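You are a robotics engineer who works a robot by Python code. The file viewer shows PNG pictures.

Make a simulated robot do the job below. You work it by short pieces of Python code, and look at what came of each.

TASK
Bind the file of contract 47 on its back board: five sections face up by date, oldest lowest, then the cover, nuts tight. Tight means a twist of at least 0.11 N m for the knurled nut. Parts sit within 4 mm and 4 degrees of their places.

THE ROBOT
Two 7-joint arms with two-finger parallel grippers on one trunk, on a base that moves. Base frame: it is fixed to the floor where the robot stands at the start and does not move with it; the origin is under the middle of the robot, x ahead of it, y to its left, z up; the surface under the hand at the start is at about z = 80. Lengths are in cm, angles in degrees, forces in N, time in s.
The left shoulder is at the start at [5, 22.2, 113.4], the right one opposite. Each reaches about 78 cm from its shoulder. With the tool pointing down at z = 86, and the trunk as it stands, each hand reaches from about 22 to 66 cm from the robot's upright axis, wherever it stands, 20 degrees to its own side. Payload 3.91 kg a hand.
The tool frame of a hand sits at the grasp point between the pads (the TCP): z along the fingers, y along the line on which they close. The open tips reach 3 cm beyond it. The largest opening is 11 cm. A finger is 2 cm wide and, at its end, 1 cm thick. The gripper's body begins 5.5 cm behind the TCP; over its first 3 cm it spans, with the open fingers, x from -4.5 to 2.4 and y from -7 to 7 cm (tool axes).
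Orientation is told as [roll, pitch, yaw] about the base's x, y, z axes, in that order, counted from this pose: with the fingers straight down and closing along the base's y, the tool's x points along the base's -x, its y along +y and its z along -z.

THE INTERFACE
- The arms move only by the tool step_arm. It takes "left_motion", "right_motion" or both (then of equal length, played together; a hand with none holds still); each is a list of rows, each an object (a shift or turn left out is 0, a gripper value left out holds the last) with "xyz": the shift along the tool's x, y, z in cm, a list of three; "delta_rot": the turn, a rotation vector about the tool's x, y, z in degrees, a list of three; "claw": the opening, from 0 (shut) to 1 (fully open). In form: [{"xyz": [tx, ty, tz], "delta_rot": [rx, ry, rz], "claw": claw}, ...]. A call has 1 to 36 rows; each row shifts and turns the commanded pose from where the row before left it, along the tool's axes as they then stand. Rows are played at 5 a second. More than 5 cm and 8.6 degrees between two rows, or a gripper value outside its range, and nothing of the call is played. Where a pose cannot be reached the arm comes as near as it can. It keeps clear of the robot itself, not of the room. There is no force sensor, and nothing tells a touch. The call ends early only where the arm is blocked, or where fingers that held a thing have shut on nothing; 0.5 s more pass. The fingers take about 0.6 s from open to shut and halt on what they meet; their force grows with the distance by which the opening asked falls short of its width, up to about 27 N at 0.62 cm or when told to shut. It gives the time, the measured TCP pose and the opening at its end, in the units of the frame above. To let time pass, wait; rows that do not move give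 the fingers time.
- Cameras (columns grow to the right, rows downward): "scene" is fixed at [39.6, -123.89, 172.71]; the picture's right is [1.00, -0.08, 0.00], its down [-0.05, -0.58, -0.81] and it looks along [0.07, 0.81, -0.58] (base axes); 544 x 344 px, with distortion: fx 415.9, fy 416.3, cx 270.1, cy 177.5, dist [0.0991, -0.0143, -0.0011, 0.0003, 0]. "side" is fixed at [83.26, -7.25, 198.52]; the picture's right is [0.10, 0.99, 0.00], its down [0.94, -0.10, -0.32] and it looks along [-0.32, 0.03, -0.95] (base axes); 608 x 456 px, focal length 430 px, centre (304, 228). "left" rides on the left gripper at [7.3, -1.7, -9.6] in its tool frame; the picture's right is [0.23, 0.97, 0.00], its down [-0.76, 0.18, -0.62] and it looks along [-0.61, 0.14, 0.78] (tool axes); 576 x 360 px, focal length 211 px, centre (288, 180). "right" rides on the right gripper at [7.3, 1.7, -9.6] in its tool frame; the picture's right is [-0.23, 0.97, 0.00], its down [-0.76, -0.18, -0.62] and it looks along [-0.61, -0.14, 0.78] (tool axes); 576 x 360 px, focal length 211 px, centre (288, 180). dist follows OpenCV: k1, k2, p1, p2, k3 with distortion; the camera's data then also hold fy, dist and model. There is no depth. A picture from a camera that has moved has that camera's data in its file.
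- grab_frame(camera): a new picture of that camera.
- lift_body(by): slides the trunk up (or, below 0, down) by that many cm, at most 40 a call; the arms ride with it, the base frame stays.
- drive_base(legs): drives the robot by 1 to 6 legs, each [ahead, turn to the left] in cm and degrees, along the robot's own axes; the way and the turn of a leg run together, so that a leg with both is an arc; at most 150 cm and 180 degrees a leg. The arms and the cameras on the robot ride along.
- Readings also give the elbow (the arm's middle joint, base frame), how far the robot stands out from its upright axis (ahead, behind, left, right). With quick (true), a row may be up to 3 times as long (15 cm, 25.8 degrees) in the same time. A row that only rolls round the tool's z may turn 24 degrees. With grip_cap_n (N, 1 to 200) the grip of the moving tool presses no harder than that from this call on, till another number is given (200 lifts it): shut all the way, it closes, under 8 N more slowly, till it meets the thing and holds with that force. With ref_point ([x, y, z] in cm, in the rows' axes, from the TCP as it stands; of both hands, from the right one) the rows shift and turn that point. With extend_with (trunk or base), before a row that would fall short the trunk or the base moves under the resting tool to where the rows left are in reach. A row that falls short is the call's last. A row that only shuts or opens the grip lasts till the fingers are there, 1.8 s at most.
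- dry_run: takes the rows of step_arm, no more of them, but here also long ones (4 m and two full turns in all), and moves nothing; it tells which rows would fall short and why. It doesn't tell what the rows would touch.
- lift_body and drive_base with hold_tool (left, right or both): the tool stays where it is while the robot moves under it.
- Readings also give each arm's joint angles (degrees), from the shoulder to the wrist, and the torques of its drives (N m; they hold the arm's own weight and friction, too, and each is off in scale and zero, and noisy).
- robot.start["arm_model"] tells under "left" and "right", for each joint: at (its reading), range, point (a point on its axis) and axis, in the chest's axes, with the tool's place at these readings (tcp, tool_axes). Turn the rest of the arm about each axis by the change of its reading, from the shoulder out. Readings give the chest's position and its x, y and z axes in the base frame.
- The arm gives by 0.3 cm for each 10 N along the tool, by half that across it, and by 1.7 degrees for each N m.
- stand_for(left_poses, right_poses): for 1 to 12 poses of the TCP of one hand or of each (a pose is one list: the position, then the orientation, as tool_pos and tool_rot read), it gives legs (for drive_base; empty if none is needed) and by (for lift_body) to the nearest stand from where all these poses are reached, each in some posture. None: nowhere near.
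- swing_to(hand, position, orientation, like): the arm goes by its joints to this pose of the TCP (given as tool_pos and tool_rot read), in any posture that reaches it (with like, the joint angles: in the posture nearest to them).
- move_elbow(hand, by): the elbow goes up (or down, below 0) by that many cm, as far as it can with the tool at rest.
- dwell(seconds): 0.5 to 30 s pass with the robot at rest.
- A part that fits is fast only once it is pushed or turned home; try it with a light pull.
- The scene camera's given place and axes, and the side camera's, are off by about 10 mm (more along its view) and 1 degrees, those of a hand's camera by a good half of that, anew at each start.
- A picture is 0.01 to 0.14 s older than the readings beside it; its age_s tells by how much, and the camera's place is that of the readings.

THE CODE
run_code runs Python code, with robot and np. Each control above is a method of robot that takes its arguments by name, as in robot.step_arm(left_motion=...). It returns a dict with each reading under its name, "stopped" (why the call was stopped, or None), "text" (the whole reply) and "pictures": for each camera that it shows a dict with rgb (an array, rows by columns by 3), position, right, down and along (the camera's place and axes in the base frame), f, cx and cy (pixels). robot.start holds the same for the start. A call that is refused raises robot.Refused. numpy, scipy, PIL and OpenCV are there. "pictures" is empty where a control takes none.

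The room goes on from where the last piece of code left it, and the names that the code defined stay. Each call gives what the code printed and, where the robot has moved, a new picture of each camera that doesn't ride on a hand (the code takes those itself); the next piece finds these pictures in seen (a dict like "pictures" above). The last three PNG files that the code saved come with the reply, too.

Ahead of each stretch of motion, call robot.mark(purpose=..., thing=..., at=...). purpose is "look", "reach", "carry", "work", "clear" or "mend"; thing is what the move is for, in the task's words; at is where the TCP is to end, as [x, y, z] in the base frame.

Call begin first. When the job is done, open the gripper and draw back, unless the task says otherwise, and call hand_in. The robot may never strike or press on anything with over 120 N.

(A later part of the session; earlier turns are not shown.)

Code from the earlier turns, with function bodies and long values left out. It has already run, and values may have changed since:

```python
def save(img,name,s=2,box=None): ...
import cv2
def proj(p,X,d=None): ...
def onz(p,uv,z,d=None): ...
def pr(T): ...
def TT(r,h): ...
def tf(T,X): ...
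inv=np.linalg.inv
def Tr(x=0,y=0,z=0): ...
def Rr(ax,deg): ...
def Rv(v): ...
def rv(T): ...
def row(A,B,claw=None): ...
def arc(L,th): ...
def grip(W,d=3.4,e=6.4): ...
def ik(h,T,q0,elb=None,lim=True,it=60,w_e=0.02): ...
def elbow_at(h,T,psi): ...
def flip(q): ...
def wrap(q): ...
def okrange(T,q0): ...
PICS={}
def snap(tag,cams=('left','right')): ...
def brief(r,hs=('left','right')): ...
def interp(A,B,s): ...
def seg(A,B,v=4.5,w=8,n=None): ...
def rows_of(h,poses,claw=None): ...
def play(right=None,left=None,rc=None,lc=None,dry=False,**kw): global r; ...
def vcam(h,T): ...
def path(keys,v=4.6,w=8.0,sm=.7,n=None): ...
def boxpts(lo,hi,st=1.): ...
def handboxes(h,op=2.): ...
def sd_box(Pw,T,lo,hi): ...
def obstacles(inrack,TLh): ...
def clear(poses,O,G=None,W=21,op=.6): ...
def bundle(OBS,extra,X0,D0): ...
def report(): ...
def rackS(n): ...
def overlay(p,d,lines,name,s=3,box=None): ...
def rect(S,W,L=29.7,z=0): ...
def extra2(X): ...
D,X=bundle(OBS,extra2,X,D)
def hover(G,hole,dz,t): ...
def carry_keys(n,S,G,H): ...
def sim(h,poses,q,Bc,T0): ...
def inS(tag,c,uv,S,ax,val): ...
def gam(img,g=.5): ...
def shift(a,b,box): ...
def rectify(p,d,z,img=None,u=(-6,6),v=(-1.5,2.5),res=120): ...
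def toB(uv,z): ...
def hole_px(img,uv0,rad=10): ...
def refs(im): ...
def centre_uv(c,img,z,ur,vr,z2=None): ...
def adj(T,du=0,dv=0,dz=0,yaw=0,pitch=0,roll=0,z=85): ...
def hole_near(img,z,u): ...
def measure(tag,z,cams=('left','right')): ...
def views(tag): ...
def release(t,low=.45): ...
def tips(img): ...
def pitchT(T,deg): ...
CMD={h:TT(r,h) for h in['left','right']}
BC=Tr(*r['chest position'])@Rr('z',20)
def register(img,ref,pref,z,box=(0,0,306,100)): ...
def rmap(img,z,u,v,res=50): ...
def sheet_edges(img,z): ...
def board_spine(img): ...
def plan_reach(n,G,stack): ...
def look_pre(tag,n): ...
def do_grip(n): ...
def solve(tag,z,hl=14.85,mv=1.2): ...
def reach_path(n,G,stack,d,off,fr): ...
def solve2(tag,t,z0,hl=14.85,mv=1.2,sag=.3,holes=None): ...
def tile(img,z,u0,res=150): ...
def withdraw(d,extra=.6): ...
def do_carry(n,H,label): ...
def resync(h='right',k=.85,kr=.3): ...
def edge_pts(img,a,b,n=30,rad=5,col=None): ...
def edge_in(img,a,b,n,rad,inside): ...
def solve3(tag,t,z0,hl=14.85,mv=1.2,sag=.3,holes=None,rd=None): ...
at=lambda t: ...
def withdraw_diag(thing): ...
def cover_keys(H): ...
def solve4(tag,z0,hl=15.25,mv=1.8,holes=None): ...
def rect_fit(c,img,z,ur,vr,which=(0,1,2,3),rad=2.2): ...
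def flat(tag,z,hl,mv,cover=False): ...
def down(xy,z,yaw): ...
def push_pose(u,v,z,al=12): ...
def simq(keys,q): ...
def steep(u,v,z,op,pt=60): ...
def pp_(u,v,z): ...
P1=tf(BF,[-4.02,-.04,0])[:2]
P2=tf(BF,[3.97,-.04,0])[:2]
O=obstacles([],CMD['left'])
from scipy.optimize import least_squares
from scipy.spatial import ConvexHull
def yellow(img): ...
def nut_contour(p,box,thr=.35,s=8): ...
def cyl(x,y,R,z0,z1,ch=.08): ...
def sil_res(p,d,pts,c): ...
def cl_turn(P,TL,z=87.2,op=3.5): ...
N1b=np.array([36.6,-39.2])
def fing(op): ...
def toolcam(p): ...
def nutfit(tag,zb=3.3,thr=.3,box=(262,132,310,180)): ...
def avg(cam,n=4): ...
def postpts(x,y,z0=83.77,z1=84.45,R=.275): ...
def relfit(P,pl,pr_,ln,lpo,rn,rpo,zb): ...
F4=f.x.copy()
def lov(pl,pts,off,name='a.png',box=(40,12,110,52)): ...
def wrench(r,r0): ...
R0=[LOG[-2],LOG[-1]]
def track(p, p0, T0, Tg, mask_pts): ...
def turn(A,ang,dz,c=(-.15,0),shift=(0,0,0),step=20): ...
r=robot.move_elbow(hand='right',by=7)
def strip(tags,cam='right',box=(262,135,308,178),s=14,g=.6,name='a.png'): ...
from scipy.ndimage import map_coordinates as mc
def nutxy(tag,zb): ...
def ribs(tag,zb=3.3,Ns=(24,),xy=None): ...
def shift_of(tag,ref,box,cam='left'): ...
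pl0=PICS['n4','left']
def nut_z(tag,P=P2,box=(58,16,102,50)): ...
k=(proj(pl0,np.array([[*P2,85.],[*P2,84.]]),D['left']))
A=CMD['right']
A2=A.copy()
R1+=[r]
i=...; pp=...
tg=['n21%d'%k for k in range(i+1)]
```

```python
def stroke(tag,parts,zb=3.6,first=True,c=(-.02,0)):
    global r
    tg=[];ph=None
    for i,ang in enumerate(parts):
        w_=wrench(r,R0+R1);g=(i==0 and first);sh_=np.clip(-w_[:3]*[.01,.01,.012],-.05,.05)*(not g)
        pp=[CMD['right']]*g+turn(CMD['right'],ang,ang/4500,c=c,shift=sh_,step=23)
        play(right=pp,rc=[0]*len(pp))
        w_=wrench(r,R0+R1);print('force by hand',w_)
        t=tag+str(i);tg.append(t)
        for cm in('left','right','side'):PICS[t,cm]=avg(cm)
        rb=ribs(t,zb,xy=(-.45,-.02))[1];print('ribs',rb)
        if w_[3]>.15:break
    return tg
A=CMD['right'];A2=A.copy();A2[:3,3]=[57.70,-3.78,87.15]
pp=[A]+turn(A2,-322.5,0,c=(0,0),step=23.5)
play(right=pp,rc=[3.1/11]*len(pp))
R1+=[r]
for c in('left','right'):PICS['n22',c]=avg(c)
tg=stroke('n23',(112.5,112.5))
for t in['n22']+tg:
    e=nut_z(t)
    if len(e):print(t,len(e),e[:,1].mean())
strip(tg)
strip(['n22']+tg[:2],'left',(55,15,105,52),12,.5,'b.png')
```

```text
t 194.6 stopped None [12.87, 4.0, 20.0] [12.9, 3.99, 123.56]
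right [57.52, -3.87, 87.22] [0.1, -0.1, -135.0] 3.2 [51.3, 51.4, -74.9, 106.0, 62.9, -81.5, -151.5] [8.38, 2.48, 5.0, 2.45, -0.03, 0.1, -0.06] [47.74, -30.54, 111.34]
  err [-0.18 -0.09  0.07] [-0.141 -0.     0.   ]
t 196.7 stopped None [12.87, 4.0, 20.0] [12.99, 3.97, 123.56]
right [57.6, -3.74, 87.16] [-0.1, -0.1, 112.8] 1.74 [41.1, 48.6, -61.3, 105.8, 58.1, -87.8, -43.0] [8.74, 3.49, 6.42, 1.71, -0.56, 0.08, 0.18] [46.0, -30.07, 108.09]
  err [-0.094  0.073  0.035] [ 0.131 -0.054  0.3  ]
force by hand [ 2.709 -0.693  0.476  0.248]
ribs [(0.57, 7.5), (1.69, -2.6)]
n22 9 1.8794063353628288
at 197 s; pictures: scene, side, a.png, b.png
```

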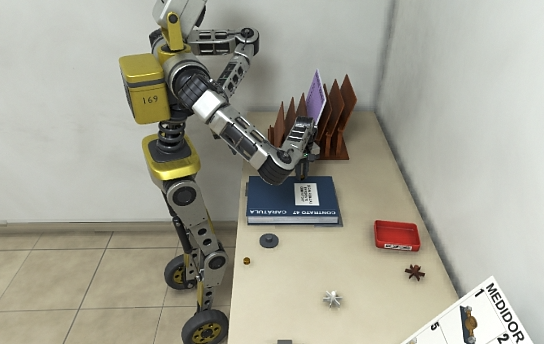

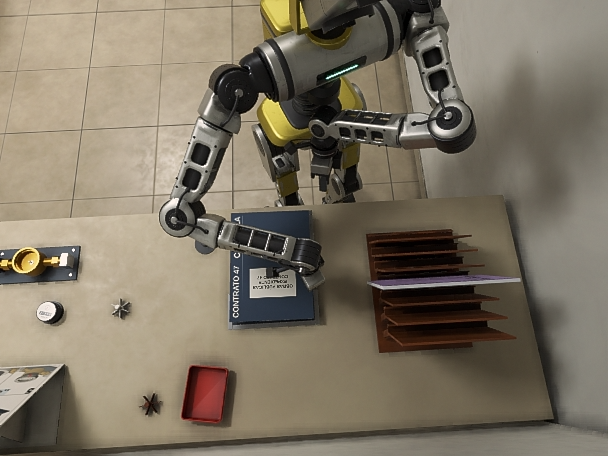

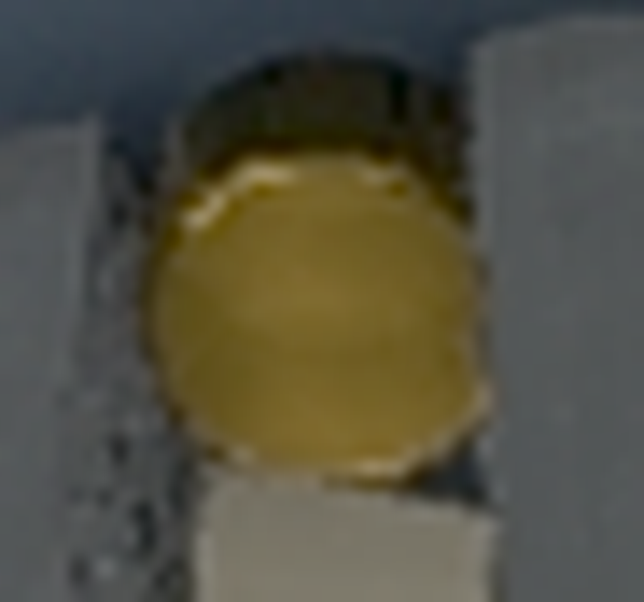

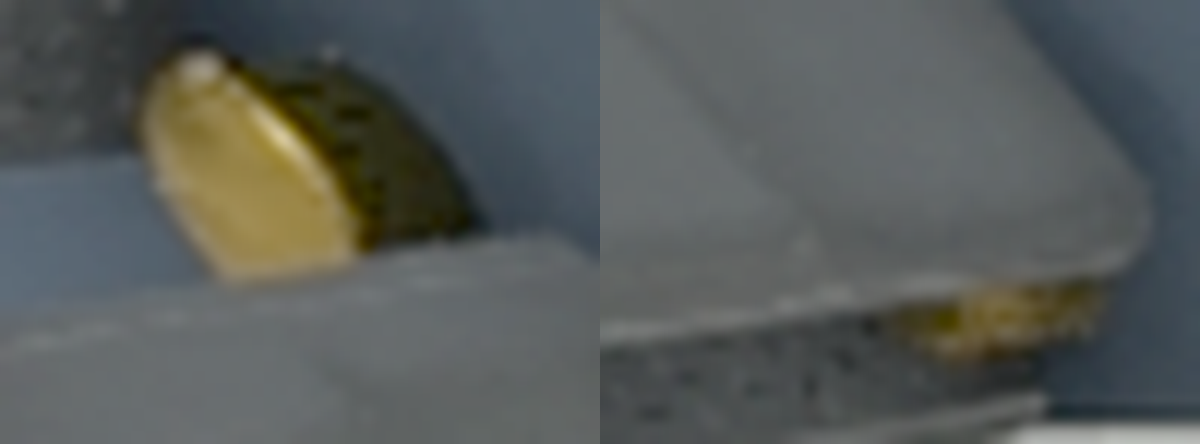

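```python
tg2=stroke('n24',(7.5,),first=False)
for t in tg+tg2:print(ribs(t,3.6,xy=(-.35,-.02)))
strip(tg+tg2,s=20,g=.45)
d=robot.dry_run(right_motion=[{'xyz':[0,0,0]}]);print(d.keys())
```

```text
t 197.3 stopped None [12.87, 4.0, 20.0] [12.99, 3.97, 123.55]
right [57.61, -3.74, 87.16] [0.0, -0.3, 105.4] 1.74 [40.2, 48.4, -60.1, 105.8, 57.8, -88.2, -36.0] [8.49, 3.97, 5.87, 1.73, -0.6, -0.13, 0.22] [45.89, -30.08, 107.98]
  err [-0.054  0.067  0.042] [0.29  0.079 0.4  ]
force by hand [ 2.36  -1.618  0.034  0.271]
ribs [(0.61, -4.9), (1.58, -3.5)]
(array([-0.35, -0.02]), [(0.67, -2.4), (1.49, -7.1)])
(array([-0.35, -0.02]), [(1.12, -2.1), (0.86, -6.5)])
dict_keys(['stopped', 'text', 'every row is in reach', 'pictures'])
at 197 s; pictures: scene, side, a.png
```

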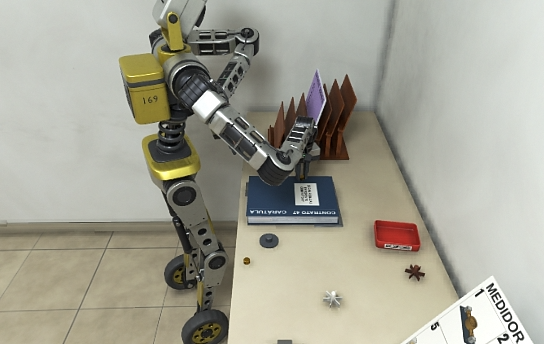

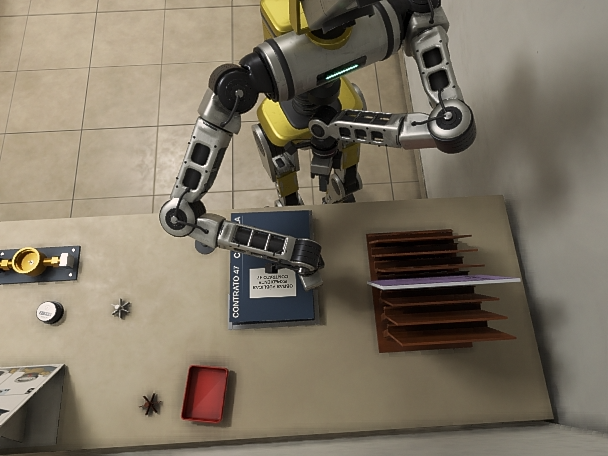

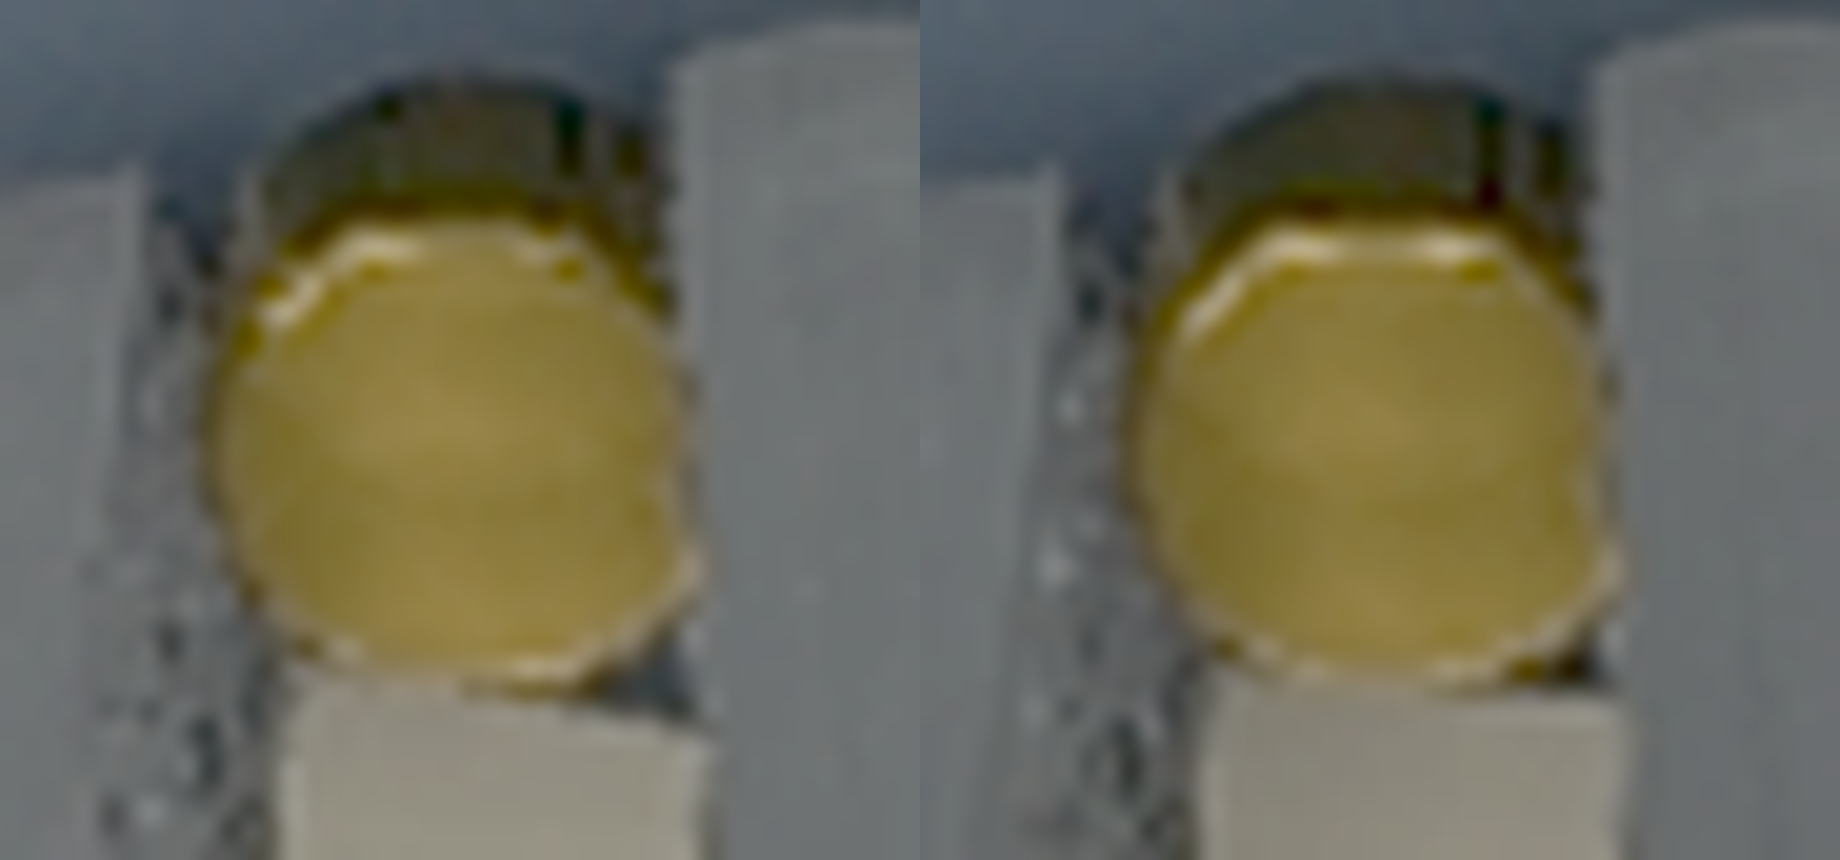

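```python
tg3=stroke('n25',(22.5,),first=False)
for t in tg+tg2+tg3:print(ribs(t,3.6,xy=(-.35,-.02)),rect_fit('side',PICS[t,'side']['rgb'],83.77,(-15.45,15.1),(-20.45,1.75),(1,)))
strip(tg2+tg3,s=20,g=.45)
a=np.concatenate([gam(PICS[t,'left']['rgb'],.6)[0:80,0:330] for t in('n4','n22','n250')],0);save(a,'c.png',5)
```

```text
t 198.1 stopped None [12.88, 4.0, 20.0] [13.01, 3.98, 123.56]
right [57.68, -3.76, 87.16] [0.0, 0.2, 82.9] 1.78 [37.7, 47.2, -56.7, 105.8, 56.1, -90.2, -14.6] [7.93, 3.28, 5.54, 3.14, -0.12, 0.05, 0.18] [45.25, -29.9, 107.14]
  err [0.047 0.031 0.048] [-0.198  0.025  0.4  ]
force by hand [ 0.279 -0.044  1.265  0.212]
ribs [(0.52, -5.8), (1.78, -4.4)]
(array([-0.35, -0.02]), [(0.67, -2.4), (1.49, -7.1)]) [15.252 -0.715]
(array([-0.35, -0.02]), [(1.12, -2.1), (0.86, -6.5)]) [15.264 -0.691]
(array([-0.35, -0.02]), [(0.89, -6.0), (2.34, -1.9)]) [15.266 -0.727]
at 198 s; pictures: scene, side, a.png, c.png
```

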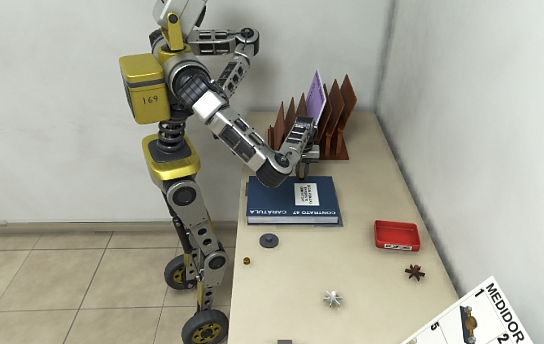

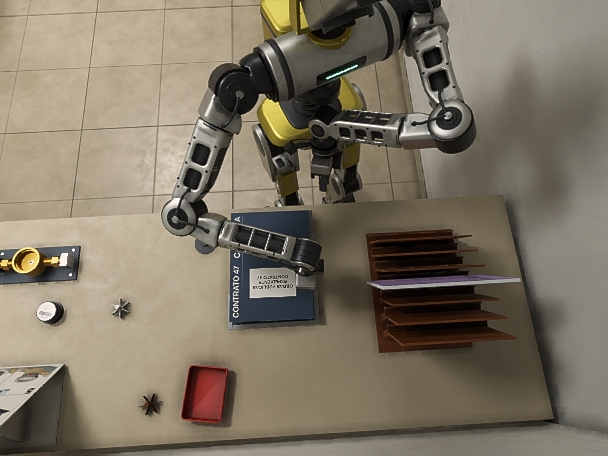

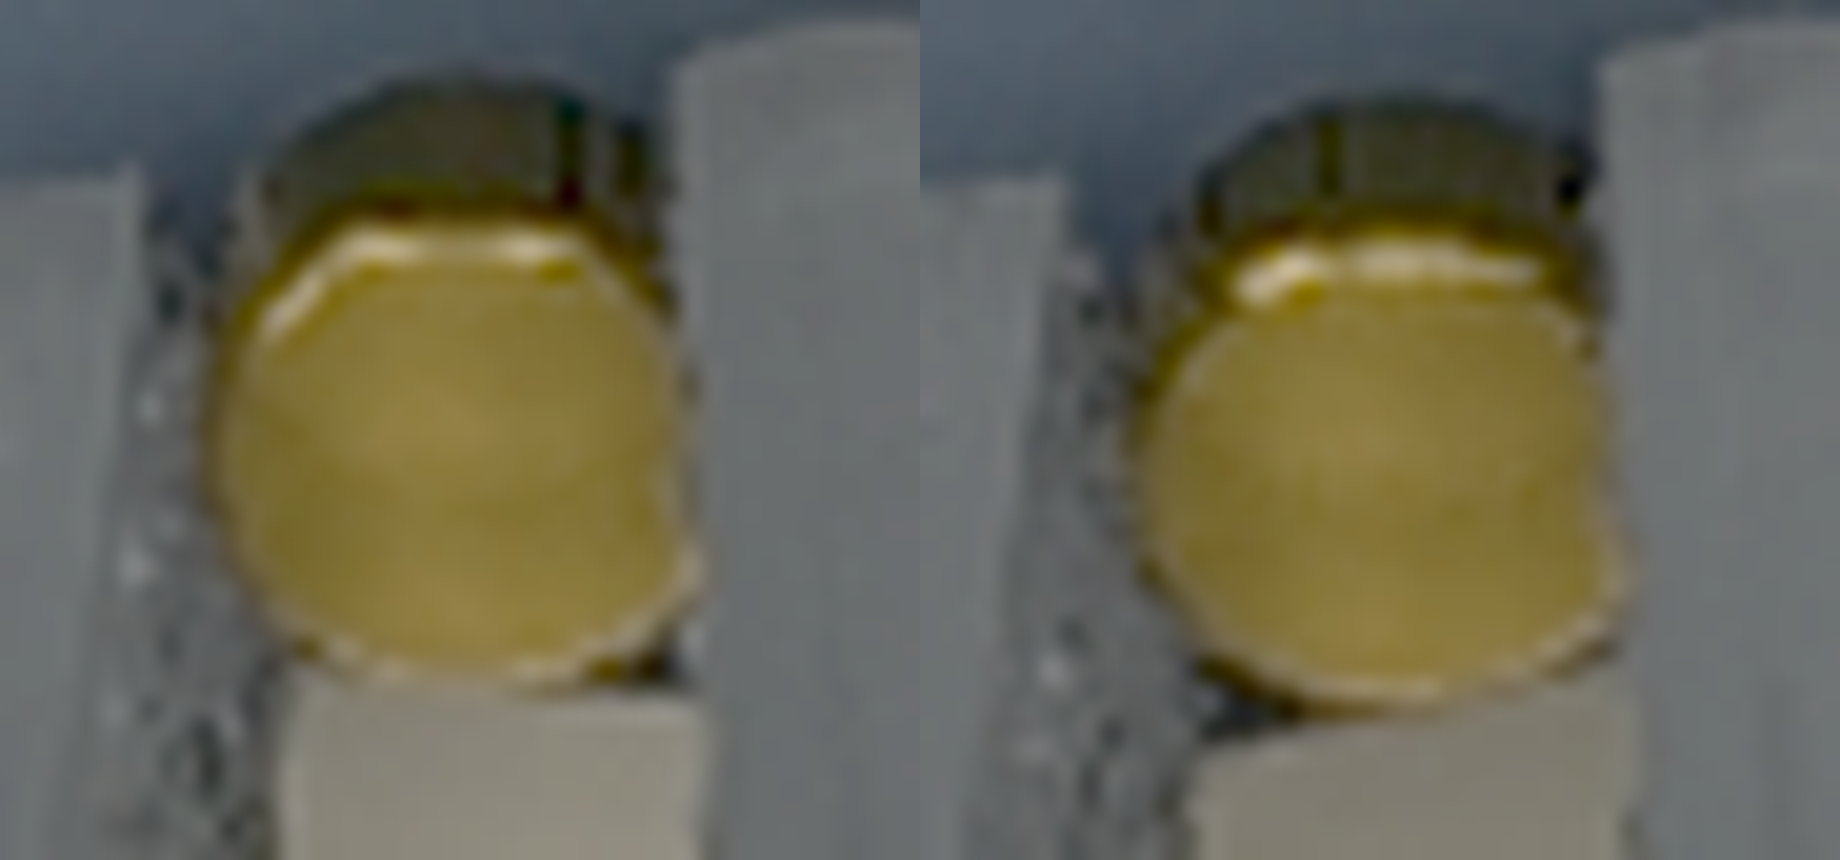

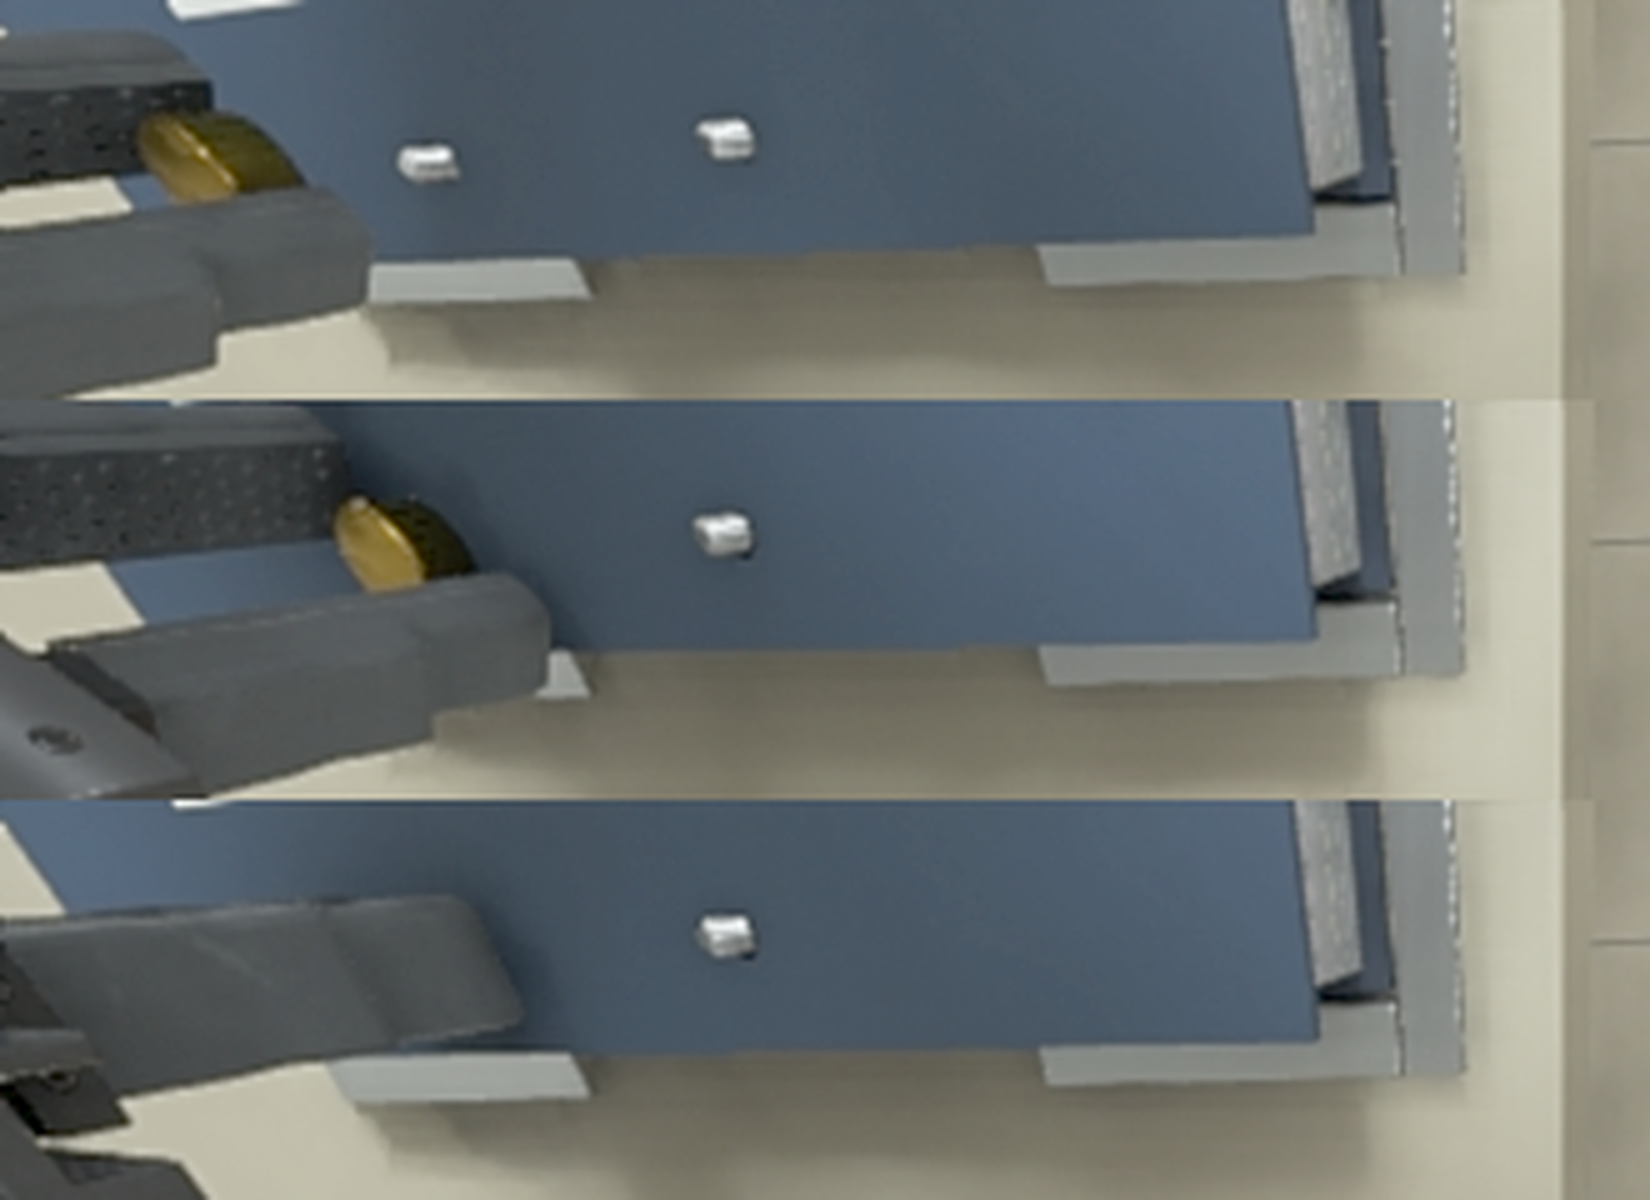

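```python
q0=np.array(r['right_joint angles']);A=CMD['right']
print(onz(PICS['n250','side'],(175.3,222.8),80.87,D['side']))
O['left']=[(TT(r,'left'),)+b for b in handboxes('left',1.7)]
O['nut2']=[(Tr(*P2,83.8),[-1,-1,0],[1,1,1.3])]
for y3 in (60,82.5,100,120):
    p3=path([A,Tr(0,0,3.8)@A,down((42,-29),90,(82.5+3*y3)/4),down(N1b,87,y3),down(N1b,84.7,y3)],sm=.4)
    q3,e3,l3=sim('right',p3,q0,BC,A);print('N1',y3,len(p3),q3[-1].round(),l3[-1].round(),e3.max().round(2),q3[:,5].min().round(),clear(p3[1:],O,op=4))
    for y4 in (235,):
        p4=path([down(N1b,83,y3),down(N1b,88,y3),down((42,-26),91,y3+50),down(P1,90.2,y4)],sm=.4)
        q4,e4,l4=sim('right',p4,q3[-1],BC,p3[-1]);print('   P1',len(p4),q4[-1].round(),l4[-1].round(),e4.max().round(2),q4[:,5].min().round())
        p5=turn(down(P1,87.3,y4),330,0);q5,e5,l5=sim('right',p5,q4[-1],BC,p4[-1]);print('   turn',q5[8].round(),q5[-1].round())
print(q3.round())
```

```text
[ 36.766 -39.482  80.87 ]
N1 60 12 [ 13. 111. -94. 119.  47. -12.   2.] [ 33. -43. 132.] 0.0 -93.0 {'table': (2.0, 10), 'posts': (4.3, 0), 'left': (13.4, 1), 'stack': (3.3, 5), 'disc': (3.5, 8), 'star': (18.8, 10), 'n1': (0.9, 10), 'nut2': (3.1, 0)}
   P1 24 [  26.   46.  -48.  125.   51. -101. -157.] [ 42. -31. 105.] 0.0 -101.0
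   turn [   2.   21.  -19.  122.   23. -115.  -20.] [   3.   21.  -20.  122.   23. -115.  145.]
N1 82.5 12 [ 12. 111. -93. 119.  47. -12. -20.] [ 33. -43. 132.] 0.0 -93.0 {'table': (2.0, 10), 'posts': (4.3, 0), 'left': (13.4, 1), 'stack': (3.3, 5), 'disc': (3.1, 8), 'star': (18.4, 10), 'n1': (1.0, 10), 'nut2': (3.1, 0)}
   P1 22 [  24.   45.  -46.  125.   50. -103. -158.] [ 42. -31. 104.] 0.0 -103.0
   turn [   2.   21.  -19.  122.   23. -115.  -20.] [   3.   21.  -20.  122.   23. -115.  145.]
N1 100 12 [ 11. 111. -93. 119.  46. -12. -36.] [ 33. -43. 132.] 0.0 -93.0 {'table': (2.0, 10), 'posts': (4.3, 0), 'left': (13.4, 1), 'stack': (3.3, 5), 'disc': (2.7, 8), 'star': (18.8, 10), 'n1': (1.0, 10), 'nut2': (3.1, 0)}
   P1 19 [  23.   44.  -44.  125.   49. -104. -159.] [ 41. -31. 104.] 0.0 -104.0
   turn [   2.   21.  -19.  122.   23. -115.  -20.] [   3.   21.  -20.  122.   23. -115.  145.]
N1 120 12 [ 11. 111. -92. 119.  45. -12. -56.] [ 33. -43. 132.] 0.0 -93.0 {'table': (2.0, 10), 'posts': (4.2, 0), 'left': (13.5, 1), 'stack': (3.3, 5), 'disc': (2.5, 9), 'star': (18.2, 10), 'n1': (0.9, 10), 'nut2': (3.0, 0)}
   P1 17 [  22.   43.  -42.  125.   48. -105. -160.] [ 41. -30. 103.] 0.0 -105.0
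   turn [   2.   21.  -19.  122.   23. -115.  -20.] [   3.   21.  -20.  122.   23. -115.  145.]
[[ 39.  48. -55. 109.  58. -93. -13.]
 [ 37.  56. -54. 116.  61. -92. -16.]
 [ 32.  65. -53. 122.  62. -87. -20.]
 [ 27.  75. -53. 128.  64. -79. -24.]
 [ 22.  86. -54. 132.  64. -69. -29.]
 [ 18.  96. -58. 134.  64. -58. -34.]
 [ 15. 105. -64. 135.  62. -47. -40.]
 [ 12. 112. -70. 135.  60. -36. -46.]
 [ 10. 115. -77. 132.  56. -26. -51.]
 [  8. 116. -84. 127.  53. -17. -55.]
 [  8. 114. -89. 122.  48. -12. -57.]
 [ 11. 111. -92. 119.  45. -12. -56.]]
at 198 s; pictures: none, as the robot has not moved
```

```python
y3=70
for m1 in ((42,-29),(46,-31),(39,-26)):
    p3=path([A,Tr(0,0,3.8)@A,down(m1,90,(82.5+3*y3)/4),down(N1b,87,y3),down(N1b,84.7,y3)],sm=.4)
    q3,e3,l3=sim('right',p3,q0,BC,A);print('N1',m1,len(p3),q3[-1].round(),l3[-1].round(),e3.max().round(2))
    for m2 in ((42,-26),(47,-28),(39,-23),(38,-18)):
        y4=235
        p4=path([down(N1b,83,y3),down(N1b,88,y3),down(m2,91,y3+60),down(P1,90.2,y4)],sm=.4)
        q4,e4,l4=sim('right',p4,q3[-1],BC,p3[-1])
        p5=turn(down(P1,87.3,y4),330,0);q5,e5,l5=sim('right',p5,q4[-1],BC,p4[-1])
        print('   P1',m2,len(p4),q4[-1].round(),l4[-1].round(),e4.max().round(2),q4[:,3].max().round(),'turn',q5[8].round(),q5[-1].round())
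```

```text
N1 (42, -29) 12 [ 12. 111. -94. 119.  47. -12.  -8.] [ 33. -43. 132.] 0.0
   P1 (42, -26) 23 [ -66.  147.   28.  125.   77.  -39. -127.] [ 53. -22. 132.] 1.38 140.0 turn [-66. 147.  26. 123.  71. -36.  43.] [-66. 141.  42. 124.  70. -56. 172.]
   P1 (47, -28) 23 [ -66.  147.   28.  125.   77.  -39. -127.] [ 53. -22. 132.] 1.38 133.0 turn [-66. 147.  26. 123.  71. -36.  43.] [-66. 141.  42. 124.  70. -56. 172.]
   P1 (39, -23) 23 [  30.   49.  -53.  125.   53.  -98. -154.] [ 43. -31. 106.] 1.82 144.0 turn [   4.   24.  -21.  122.   26. -114.  -17.] [   3.   21.  -20.  122.   23. -115.  145.]
   P1 (38, -18) 23 [  39.   52.  -63.  125.   57.  -93. -150.] [ 45. -32. 109.] 5.03 144.0 turn [  11.   37.  -34.  122.   38. -106.   -3.] [   3.   21.  -20.  122.   23. -115.  145.]
N1 (46, -31) 12 [ 17. 111. -97. 119.  51. -14. -13.] [ 32. -43. 132.] 0.0
   P1 (42, -26) 23 [  28.   48.  -50.  125.   52. -100. -155.] [ 43. -31. 105.] 0.0 140.0 turn [   2.   21.  -19.  122.   23. -115.  -20.] [   3.   21.  -20.  122.   23. -115.  145.]
   P1 (47, -28) 23 [  24.   45.  -45.  125.   50. -103. -158.] [ 42. -31. 104.] 0.0 133.0 turn [   2.   21.  -19.  122.   23. -115.  -20.] [   3.   21.  -20.  122.   23. -115.  145.]
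   P1 (39, -23) 23 [  35.   51.  -59.  125.   55.  -95. -152.] [ 44. -32. 108.] 1.8 144.0 turn [   8.   31.  -28.  122.   33. -110.   -9.] [   3.   21.  -20.  122.   23. -115.  145.]
   P1 (38, -18) 23 [  43.   53.  -69.  125.   58.  -90. -149.] [ 46. -32. 110.] 5.01 144.0 turn [  17.   42.  -41.  122.   43. -102.    2.] [   3.   21.  -20.  122.   23. -115.  145.]
N1 (39, -26) 12 [  6. 111. -89. 119.  40. -11.   1.] [ 34. -42. 132.] 0.0
   P1 (42, -26) 23 [ -66.  147.   28.  125.   77.  -39. -127.] [ 53. -22. 132.] 1.38 140.0 turn [-66. 147.  26. 123.  71. -36.  43.] [-66. 141.  42. 124.  70. -56. 172.]
   P1 (47, -28) 23 [ -66.  147.   28.  125.   77.  -39. -127.] [ 53. -22. 132.] 1.38 133.0 turn [-66. 147.  26. 123.  71. -36.  43.] [-66. 141.  42. 124.  70. -56. 172.]
   P1 (39, -23) 23 [  24.   45.  -46.  125.   50. -103. -158.] [ 42. -31. 104.] 1.85 144.0 turn [   2.   21.  -19.  122.   23. -115.  -20.] [   3.   21.  -20.  122.   23. -115.  145.]
   P1 (38, -18) 23 [  33.   50.  -56.  125.   54.  -97. -153.] [ 44. -32. 107.] 5.06 144.0 turn [   5.   28.  -25.  122.   30. -112.  -13.] [   3.   21.  -20.  122.   23. -115.  145.]
at 198 s; pictures: none, as the robot has not moved
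```

```python
res_=[]
for y3 in (70,110):
  for m1 in ((46,-31),(49,-33),(51,-36),(54,-36)):
    p3=path([A,Tr(0,0,3.8)@A,down(m1,90,(82.5+3*y3)/4),down(N1b,87,y3),down(N1b,84.7,y3)],sm=.6)
    q3,e3,l3=sim('right',p3,q0,BC,A);print('N1',y3,m1,len(p3),q3[-1].round(),l3[-1].round(),e3.max().round(2),np.abs(np.diff(q3,axis=0)).max().round())
    for m2 in ((41.5,-25),):
        y4=235
        p4=path([down(N1b,83,y3),down(N1b,88,y3),down(m2,91,y3+60),down(P1,90.2,y4)],sm=.4)
        q4,e4,l4=sim('right',p4,q3[-1],BC,p3[-1])
        print('   P1',m2,len(p4),q4[-1].round(),l4[-1].round(),e4.max().round(2),q4[:,3].max().round(),np.abs(np.diff(q4,axis=0)).max().round())
        if m1==(46,-31) and y3==70:print(np.c_[q4,l4].round()[::2])
```

```text
N1 70 (46, -31) 12 [ 17. 111. -97. 119.  51. -14. -13.] [ 32. -43. 132.] 0.0 11.0
   P1 (41.5, -25) 23 [  30.   48.  -52.  125.   53.  -99. -155.] [ 43. -31. 106.] 0.0 141.0 9.0
[[  15.  113.  -95.  120.   52.  -13.  -14.   32.  -43.  133.]
 [  10.  118.  -86.  129.   53.  -17.  -23.   33.  -42.  136.]
 [   7.  117.  -77.  134.   51.  -24.  -31.   34.  -41.  135.]
 [   3.  115.  -67.  138.   51.  -31.  -42.   35.  -41.  135.]
 [   0.  111.  -56.  141.   54.  -40.  -54.   36.  -42.  133.]
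 [  -2.  104.  -46.  141.   57.  -50.  -68.   37.  -42.  129.]
 [  -2.   92.  -39.  141.   58.  -64.  -85.   37.  -43.  123.]
 [   3.   79.  -37.  139.   57.  -78. -102.   37.  -42.  117.]
 [  11.   68.  -40.  136.   55.  -88. -117.   38.  -39.  112.]
 [  19.   59.  -45.  132.   54.  -94. -132.   40.  -36.  109.]
 [  26.   52.  -49.  128.   53.  -98. -146.   42.  -33.  107.]
 [  30.   48.  -52.  125.   53.  -99. -155.   43.  -31.  106.]]
N1 70 (49, -33) 12 [ 19. 111. -99. 119.  53. -14. -15.] [ 32. -43. 132.] 0.0 11.0
   P1 (41.5, -25) 23 [  32.   50.  -55.  125.   54.  -97. -153.] [ 44. -32. 107.] 0.0 141.0 8.0
N1 70 (51, -36) 13 [  21.  111. -100.  119.   54.  -15.  -16.] [ 32. -43. 132.] 0.0 15.0
   P1 (41.5, -25) 23 [  34.   50.  -57.  125.   55.  -96. -153.] [ 44. -32. 107.] 0.0 141.0 8.0
N1 70 (54, -36) 13 [  21.  111. -100.  119.   54.  -15.  -16.] [ 32. -43. 132.] 0.0 16.0
   P1 (41.5, -25) 23 [  33.   50.  -57.  125.   55.  -96. -153.] [ 44. -32. 107.] 0.0 141.0 8.0
N1 110 (46, -31) 12 [ 16. 111. -96. 119.  50. -13. -52.] [ 32. -43. 132.] 0.0 11.0
   P1 (41.5, -25) 18 [  27.   47.  -49.  125.   52. -101. -156.] [ 43. -31. 105.] 0.0 141.0 12.0
N1 110 (49, -33) 12 [ 19. 111. -98. 119.  52. -14. -55.] [ 32. -43. 132.] 0.0 12.0
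   P1 (41.5, -25) 18 [  30.   49.  -53.  125.   53.  -98. -154.] [ 43. -31. 106.] 0.0 141.0 10.0
N1 110 (51, -36) 13 [  21.  111. -100.  119.   54.  -15.  -56.] [ 32. -43. 132.] 0.0 15.0
   P1 (41.5, -25) 18 [  32.   50.  -56.  125.   54.  -97. -153.] [ 44. -32. 107.] 0.0 141.0 9.0
N1 110 (54, -36) 13 [  21.  111. -100.  119.   54.  -15.  -56.] [ 32. -43. 132.] 0.0 15.0
   P1 (41.5, -25) 18 [  32.   50.  -56.  125.   54.  -97. -153.] [ 44. -32. 107.] 0.0 141.0 9.0
at 198 s; pictures: none, as the robot has not moved
```

```python
N1b=np.array([36.68,-39.35]);y3=70
p3=path([A,Tr(0,0,4.)@A,down((48,-32.5),90,(82.5+3*y3)/4),down(N1b,87,y3),down(N1b,84.7,y3)],sm=.45)
print(clear(p3,O,op=4),[pr(T)[0].round(1) for T in p3[:3]])
t=play(right=p3,dry=True);print(t);assert 'every row is in reach' in t
robot.mark(purpose='clear',thing='knurled nut',at=[P2[0],P2[1],91])
play(right=[A],rc=[3.8/11])
robot.mark(purpose='reach',thing='knurled nut',at=[N1b[0],N1b[1],83.2])
play(right=p3)
for c in('left','right','side','scene'):PICS['m1',c]=avg(c)
overlay(PICS['m1','right'],D['right'],[cyl(*N1b,1,79.7,80.9)[::3]],'a.png',6,(190,80,390,240))
save(gam(PICS['m1','left']['rgb'],.6),'b.png',5,(0,0,330,90))
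```

```text
{'table': (2.0, 11), 'posts': (2.9, 0), 'left': (14.8, 0), 'stack': (2.7, 0), 'disc': (3.6, 9), 'star': (17.9, 8), 'n1': (0.9, 11), 'nut2': (1.6, 0)} [array([57.5, -4.1, 89.5]), array([56.3, -7.7, 90.9]), array([ 54.9, -11.9,  90.8])]
every row is in reach
t 198.6 stopped None [12.87, 4.0, 20.0] [13.01, 3.97, 123.55]
right [57.7, -3.77, 87.17] [-0.1, 0.1, 82.6] 3.78 [37.7, 47.2, -56.7, 105.8, 56.1, -90.3, -14.2] [8.06, 3.49, 4.81, 3.22, 0.05, 0.01, -0.13] [45.25, -29.9, 107.14]
  err [0.067 0.021 0.058] [-0.112 -0.086  0.1  ]
t 201.4 stopped None [12.87, 4.0, 20.0] [12.84, 3.96, 123.58]
right [36.51, -39.21, 84.77] [0.0, 0.0, 70.2] 3.78 [18.4, 111.4, -98.2, 119.0, 52.7, -13.4, -15.0] [-0.11, 9.88, 1.14, 0.02, -0.07, -0.12, 0.03] [31.95, -43.14, 132.18]
  err [-0.17  0.14  0.07] [0.  0.  0.2]
at 201 s; pictures: scene, side, a.png, b.png
```

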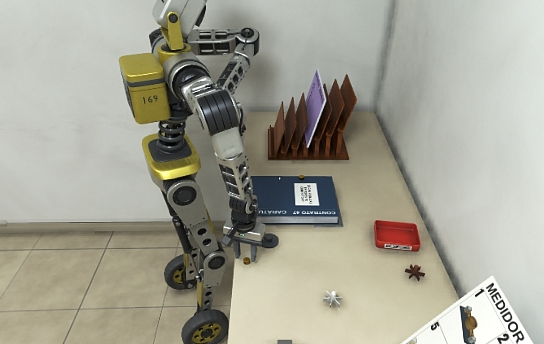

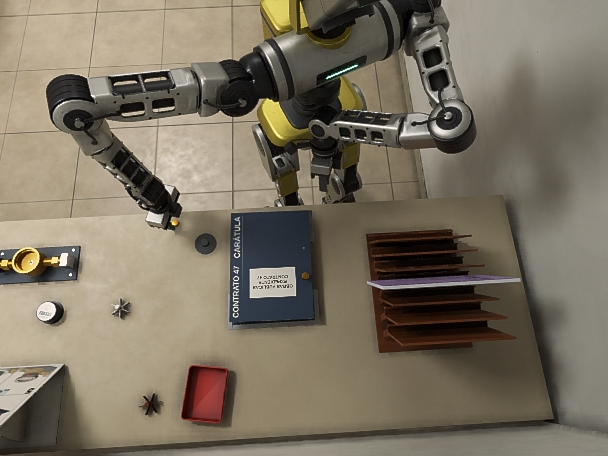

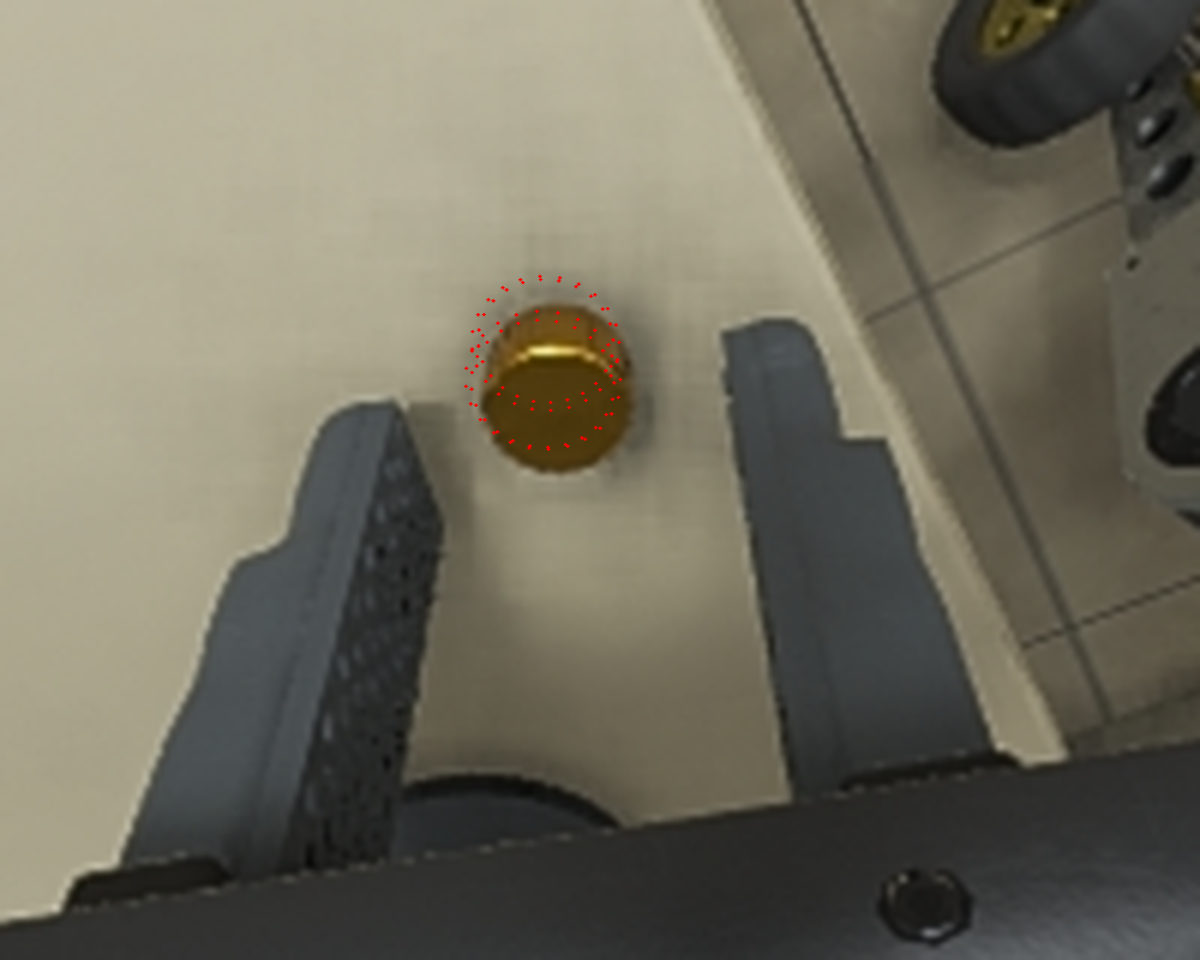

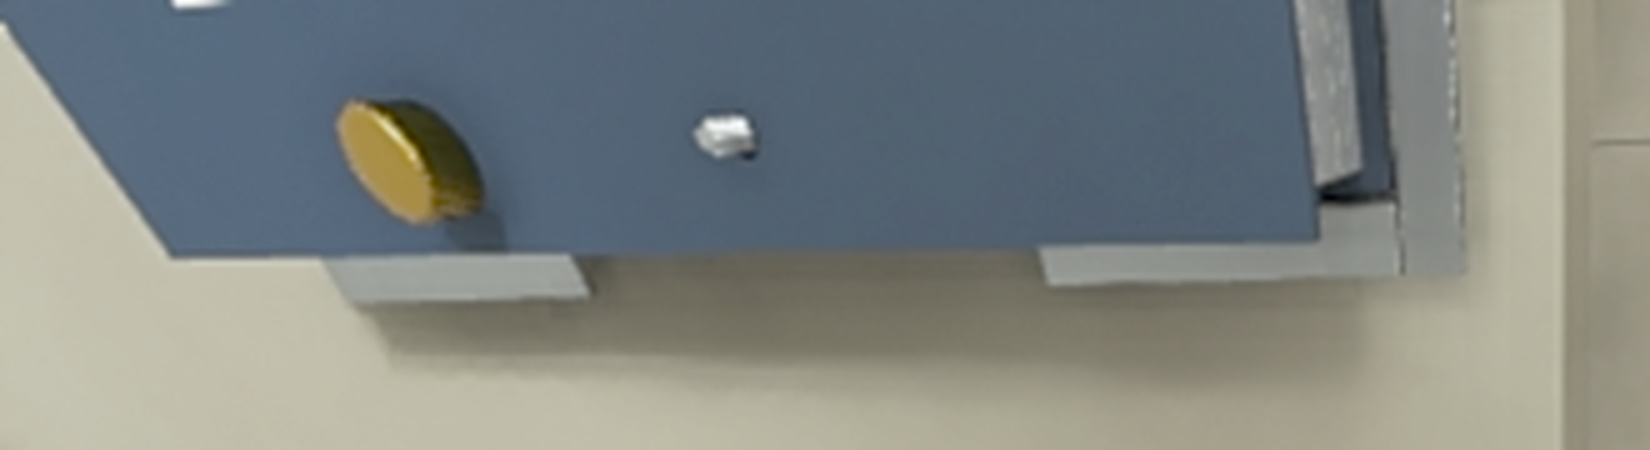

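```python
pc=toolcam(PICS['m1','right']);c=nut_contour(pc,(260,120,305,170),.3)
f=least_squares(lambda v:sil_res(pc,D['right'],cyl(v[0],v[1],v[2],5.05-1.17,5.05),c),[0,0,1],loss='soft_l1',f_scale=.3);print(f.x,np.std(f.fun))
dx,dy=f.x[0]+.29,f.x[1]-.06
print(dx,dy);assert abs(dx)<.5 and abs(dy)<.6
A=CMD['right'];G=A@Tr(dx,dy,1.52)
pp=[interp(A,G,s) for s in(.5,.88,1)]+[G]
play(right=pp,rc=[3.5/11,3.2/11,2.9/11,0])
PICS['m2','right']=avg('right');print(nutfit('m2',3.53))
strip(['n3','m2'],s=16)
```

```text
[-0.255 -0.21   0.962] 0.16145071484678725
0.03458845429878232 -0.26971455021567836
t 203.0 stopped None [12.87, 4.0, 20.0] [12.82, 3.96, 123.58]
right [36.86, -39.56, 83.24] [0.1, -0.1, 70.1] 1.8 [19.3, 108.2, -99.2, 116.1, 51.5, -13.4, -13.7] [-0.42, 10.08, 0.84, 0.34, -0.06, -0.1, -0.02] [32.7, -43.62, 130.53]
  err [-0.062 -0.085  0.06 ] [0.128 0.06  0.1  ]
(array([-0.389,  0.048,  0.982]), np.float64(0.19909653940304747))
at 203 s; pictures: scene, side, a.png
```

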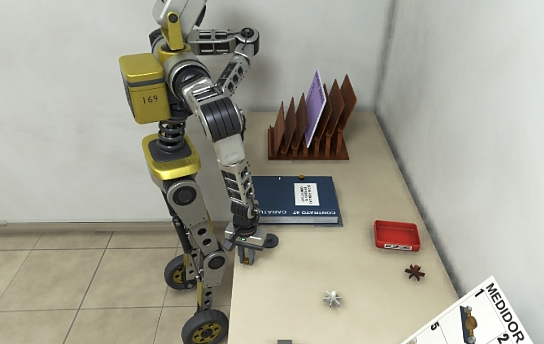

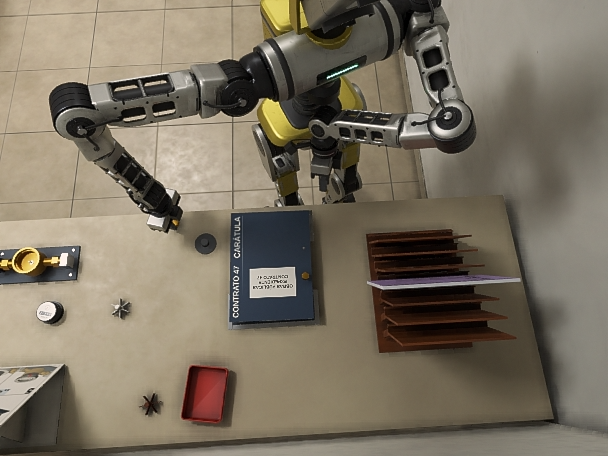

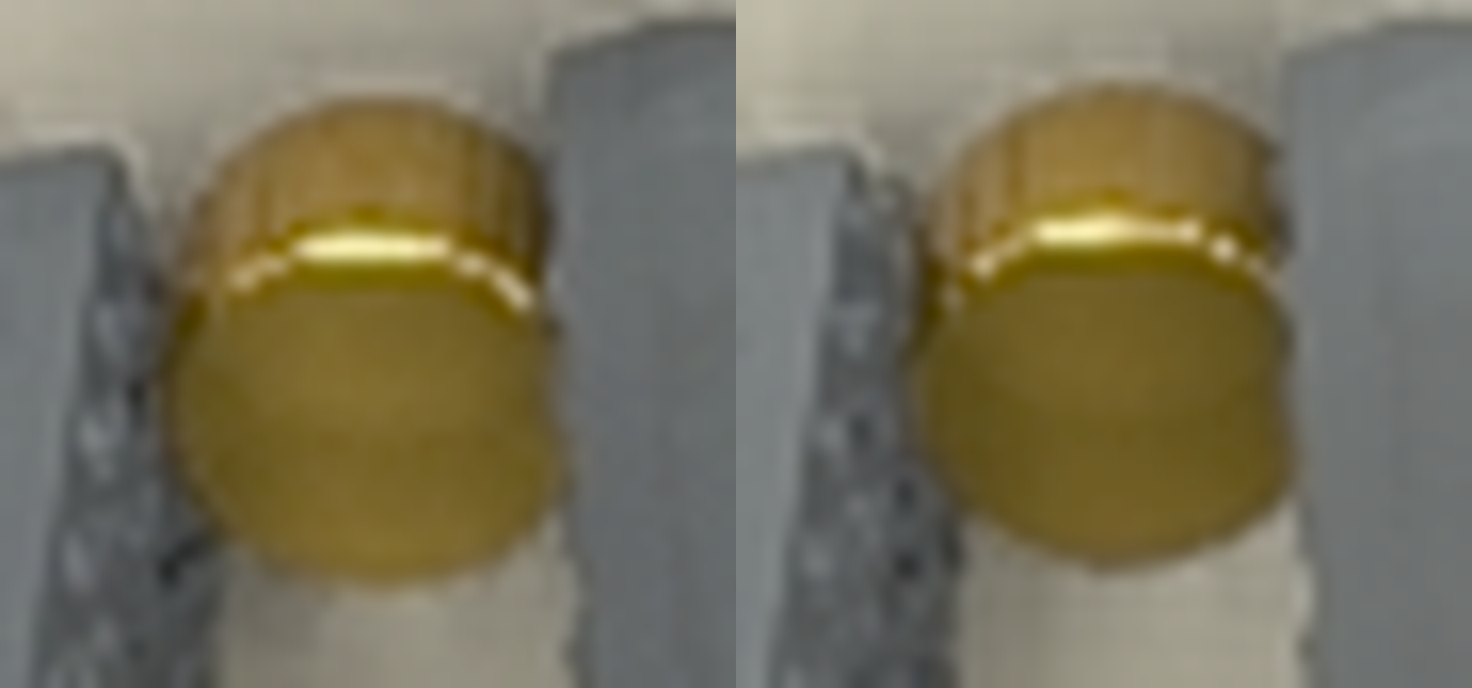

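```python
resync('right',.6)
A=CMD['right'];q0=np.array(r['right_joint angles']);C1=np.array([49.70,-3.31]);y4=222
p4=path([A,Tr(0,0,5.5)@A,down((41.5,-25),91,y3+60),down(C1,90.4,y4)],sm=.4)
q4,e4,l4=sim('right',p4,q0,BC,A);print(len(p4),q4[-1].round(),l4[-1].round(),e4.max(),clear(p4,O,op=2))
assert q4[-1][1]<60
t=play(right=p4,dry=True);print(t);assert 'every row is in reach' in t
robot.mark(purpose='carry',thing='knurled nut',at=[C1[0],C1[1],87.4])
play(right=p4)
q0=np.array(r['right_joint angles']);A=CMD['right']
for up in (0,3,5,7,9):
    for psi in np.arange(-70,40,.5):
        e,_=elbow_at('right',inv(BC)@A,psi)
        if abs(tf(BC,e)[2]-(r['right_elbow'][2]+up))<.25:break
    q,er_,p_=ik('right',inv(BC)@A,q0,e if up else None)
    p5=turn(Tr(0,0,-3)@A,330,0);q5,e5,l5=sim('right',p5,q,BC,A)
    print(up,psi,q.round(),q5[8].round(),q5[-1].round())
```

```text
22 [  31.   49.  -53.  125.   54.  -99. -141.] [ 43. -31. 106.] 0.00017035455304130714 {'table': (2.9, 0), 'posts': (3.3, 21), 'left': (7.1, 21), 'stack': (3.6, 21), 'disc': (4.5, 2), 'star': (18.5, 0), 'n1': (1.6, 0), 'nut2': (5.3, 21)}
every row is in reach
t 207.9 stopped None [12.87, 4.0, 20.0] [12.83, 3.97, 123.53]
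right [49.73, -3.33, 90.5] [0.1, -0.2, -137.9] 1.8 [32.2, 49.5, -55.0, 124.7, 54.5, -97.7, -140.6] [6.38, 3.52, 4.81, 3.18, 0.04, 0.03, -0.01] [43.75, -31.44, 106.97]
  err [ 0.03 -0.02  0.1 ] [-0.208  0.082  0.1  ]
0 -22.0 [  32.   49.  -55.  125.   54.  -98. -141.] [   5.   26.  -24.  122.   28. -113.   -1.] [   4.   21.  -20.  121.   23. -115.  159.]
3 -13.5 [  43.   53.  -67.  125.   58.  -91. -136.] [  16.   41.  -40.  122.   42. -103.   14.] [   4.   21.  -20.  121.   23. -115.  159.]
5 -8.0 [  50.   55.  -76.  125.   61.  -87. -134.] [ 25.  47. -52. 122.  49. -96.  21.] [   4.   21.  -20.  121.   23. -115.  159.]
7 -3.0 [  58.   55.  -85.  125.   63.  -83. -132.] [ 34.  51. -63. 122.  53. -90.  25.] [  10.   33.  -31.  121.   36. -109.  172.]
9 2.0 [  65.   55.  -93.  125.   65.  -79. -130.] [ 43.  53. -74. 122.  56. -85.  29.] [  10.   34.  -32.  121.   36. -108.  172.]
at 208 s; pictures: scene, side
```

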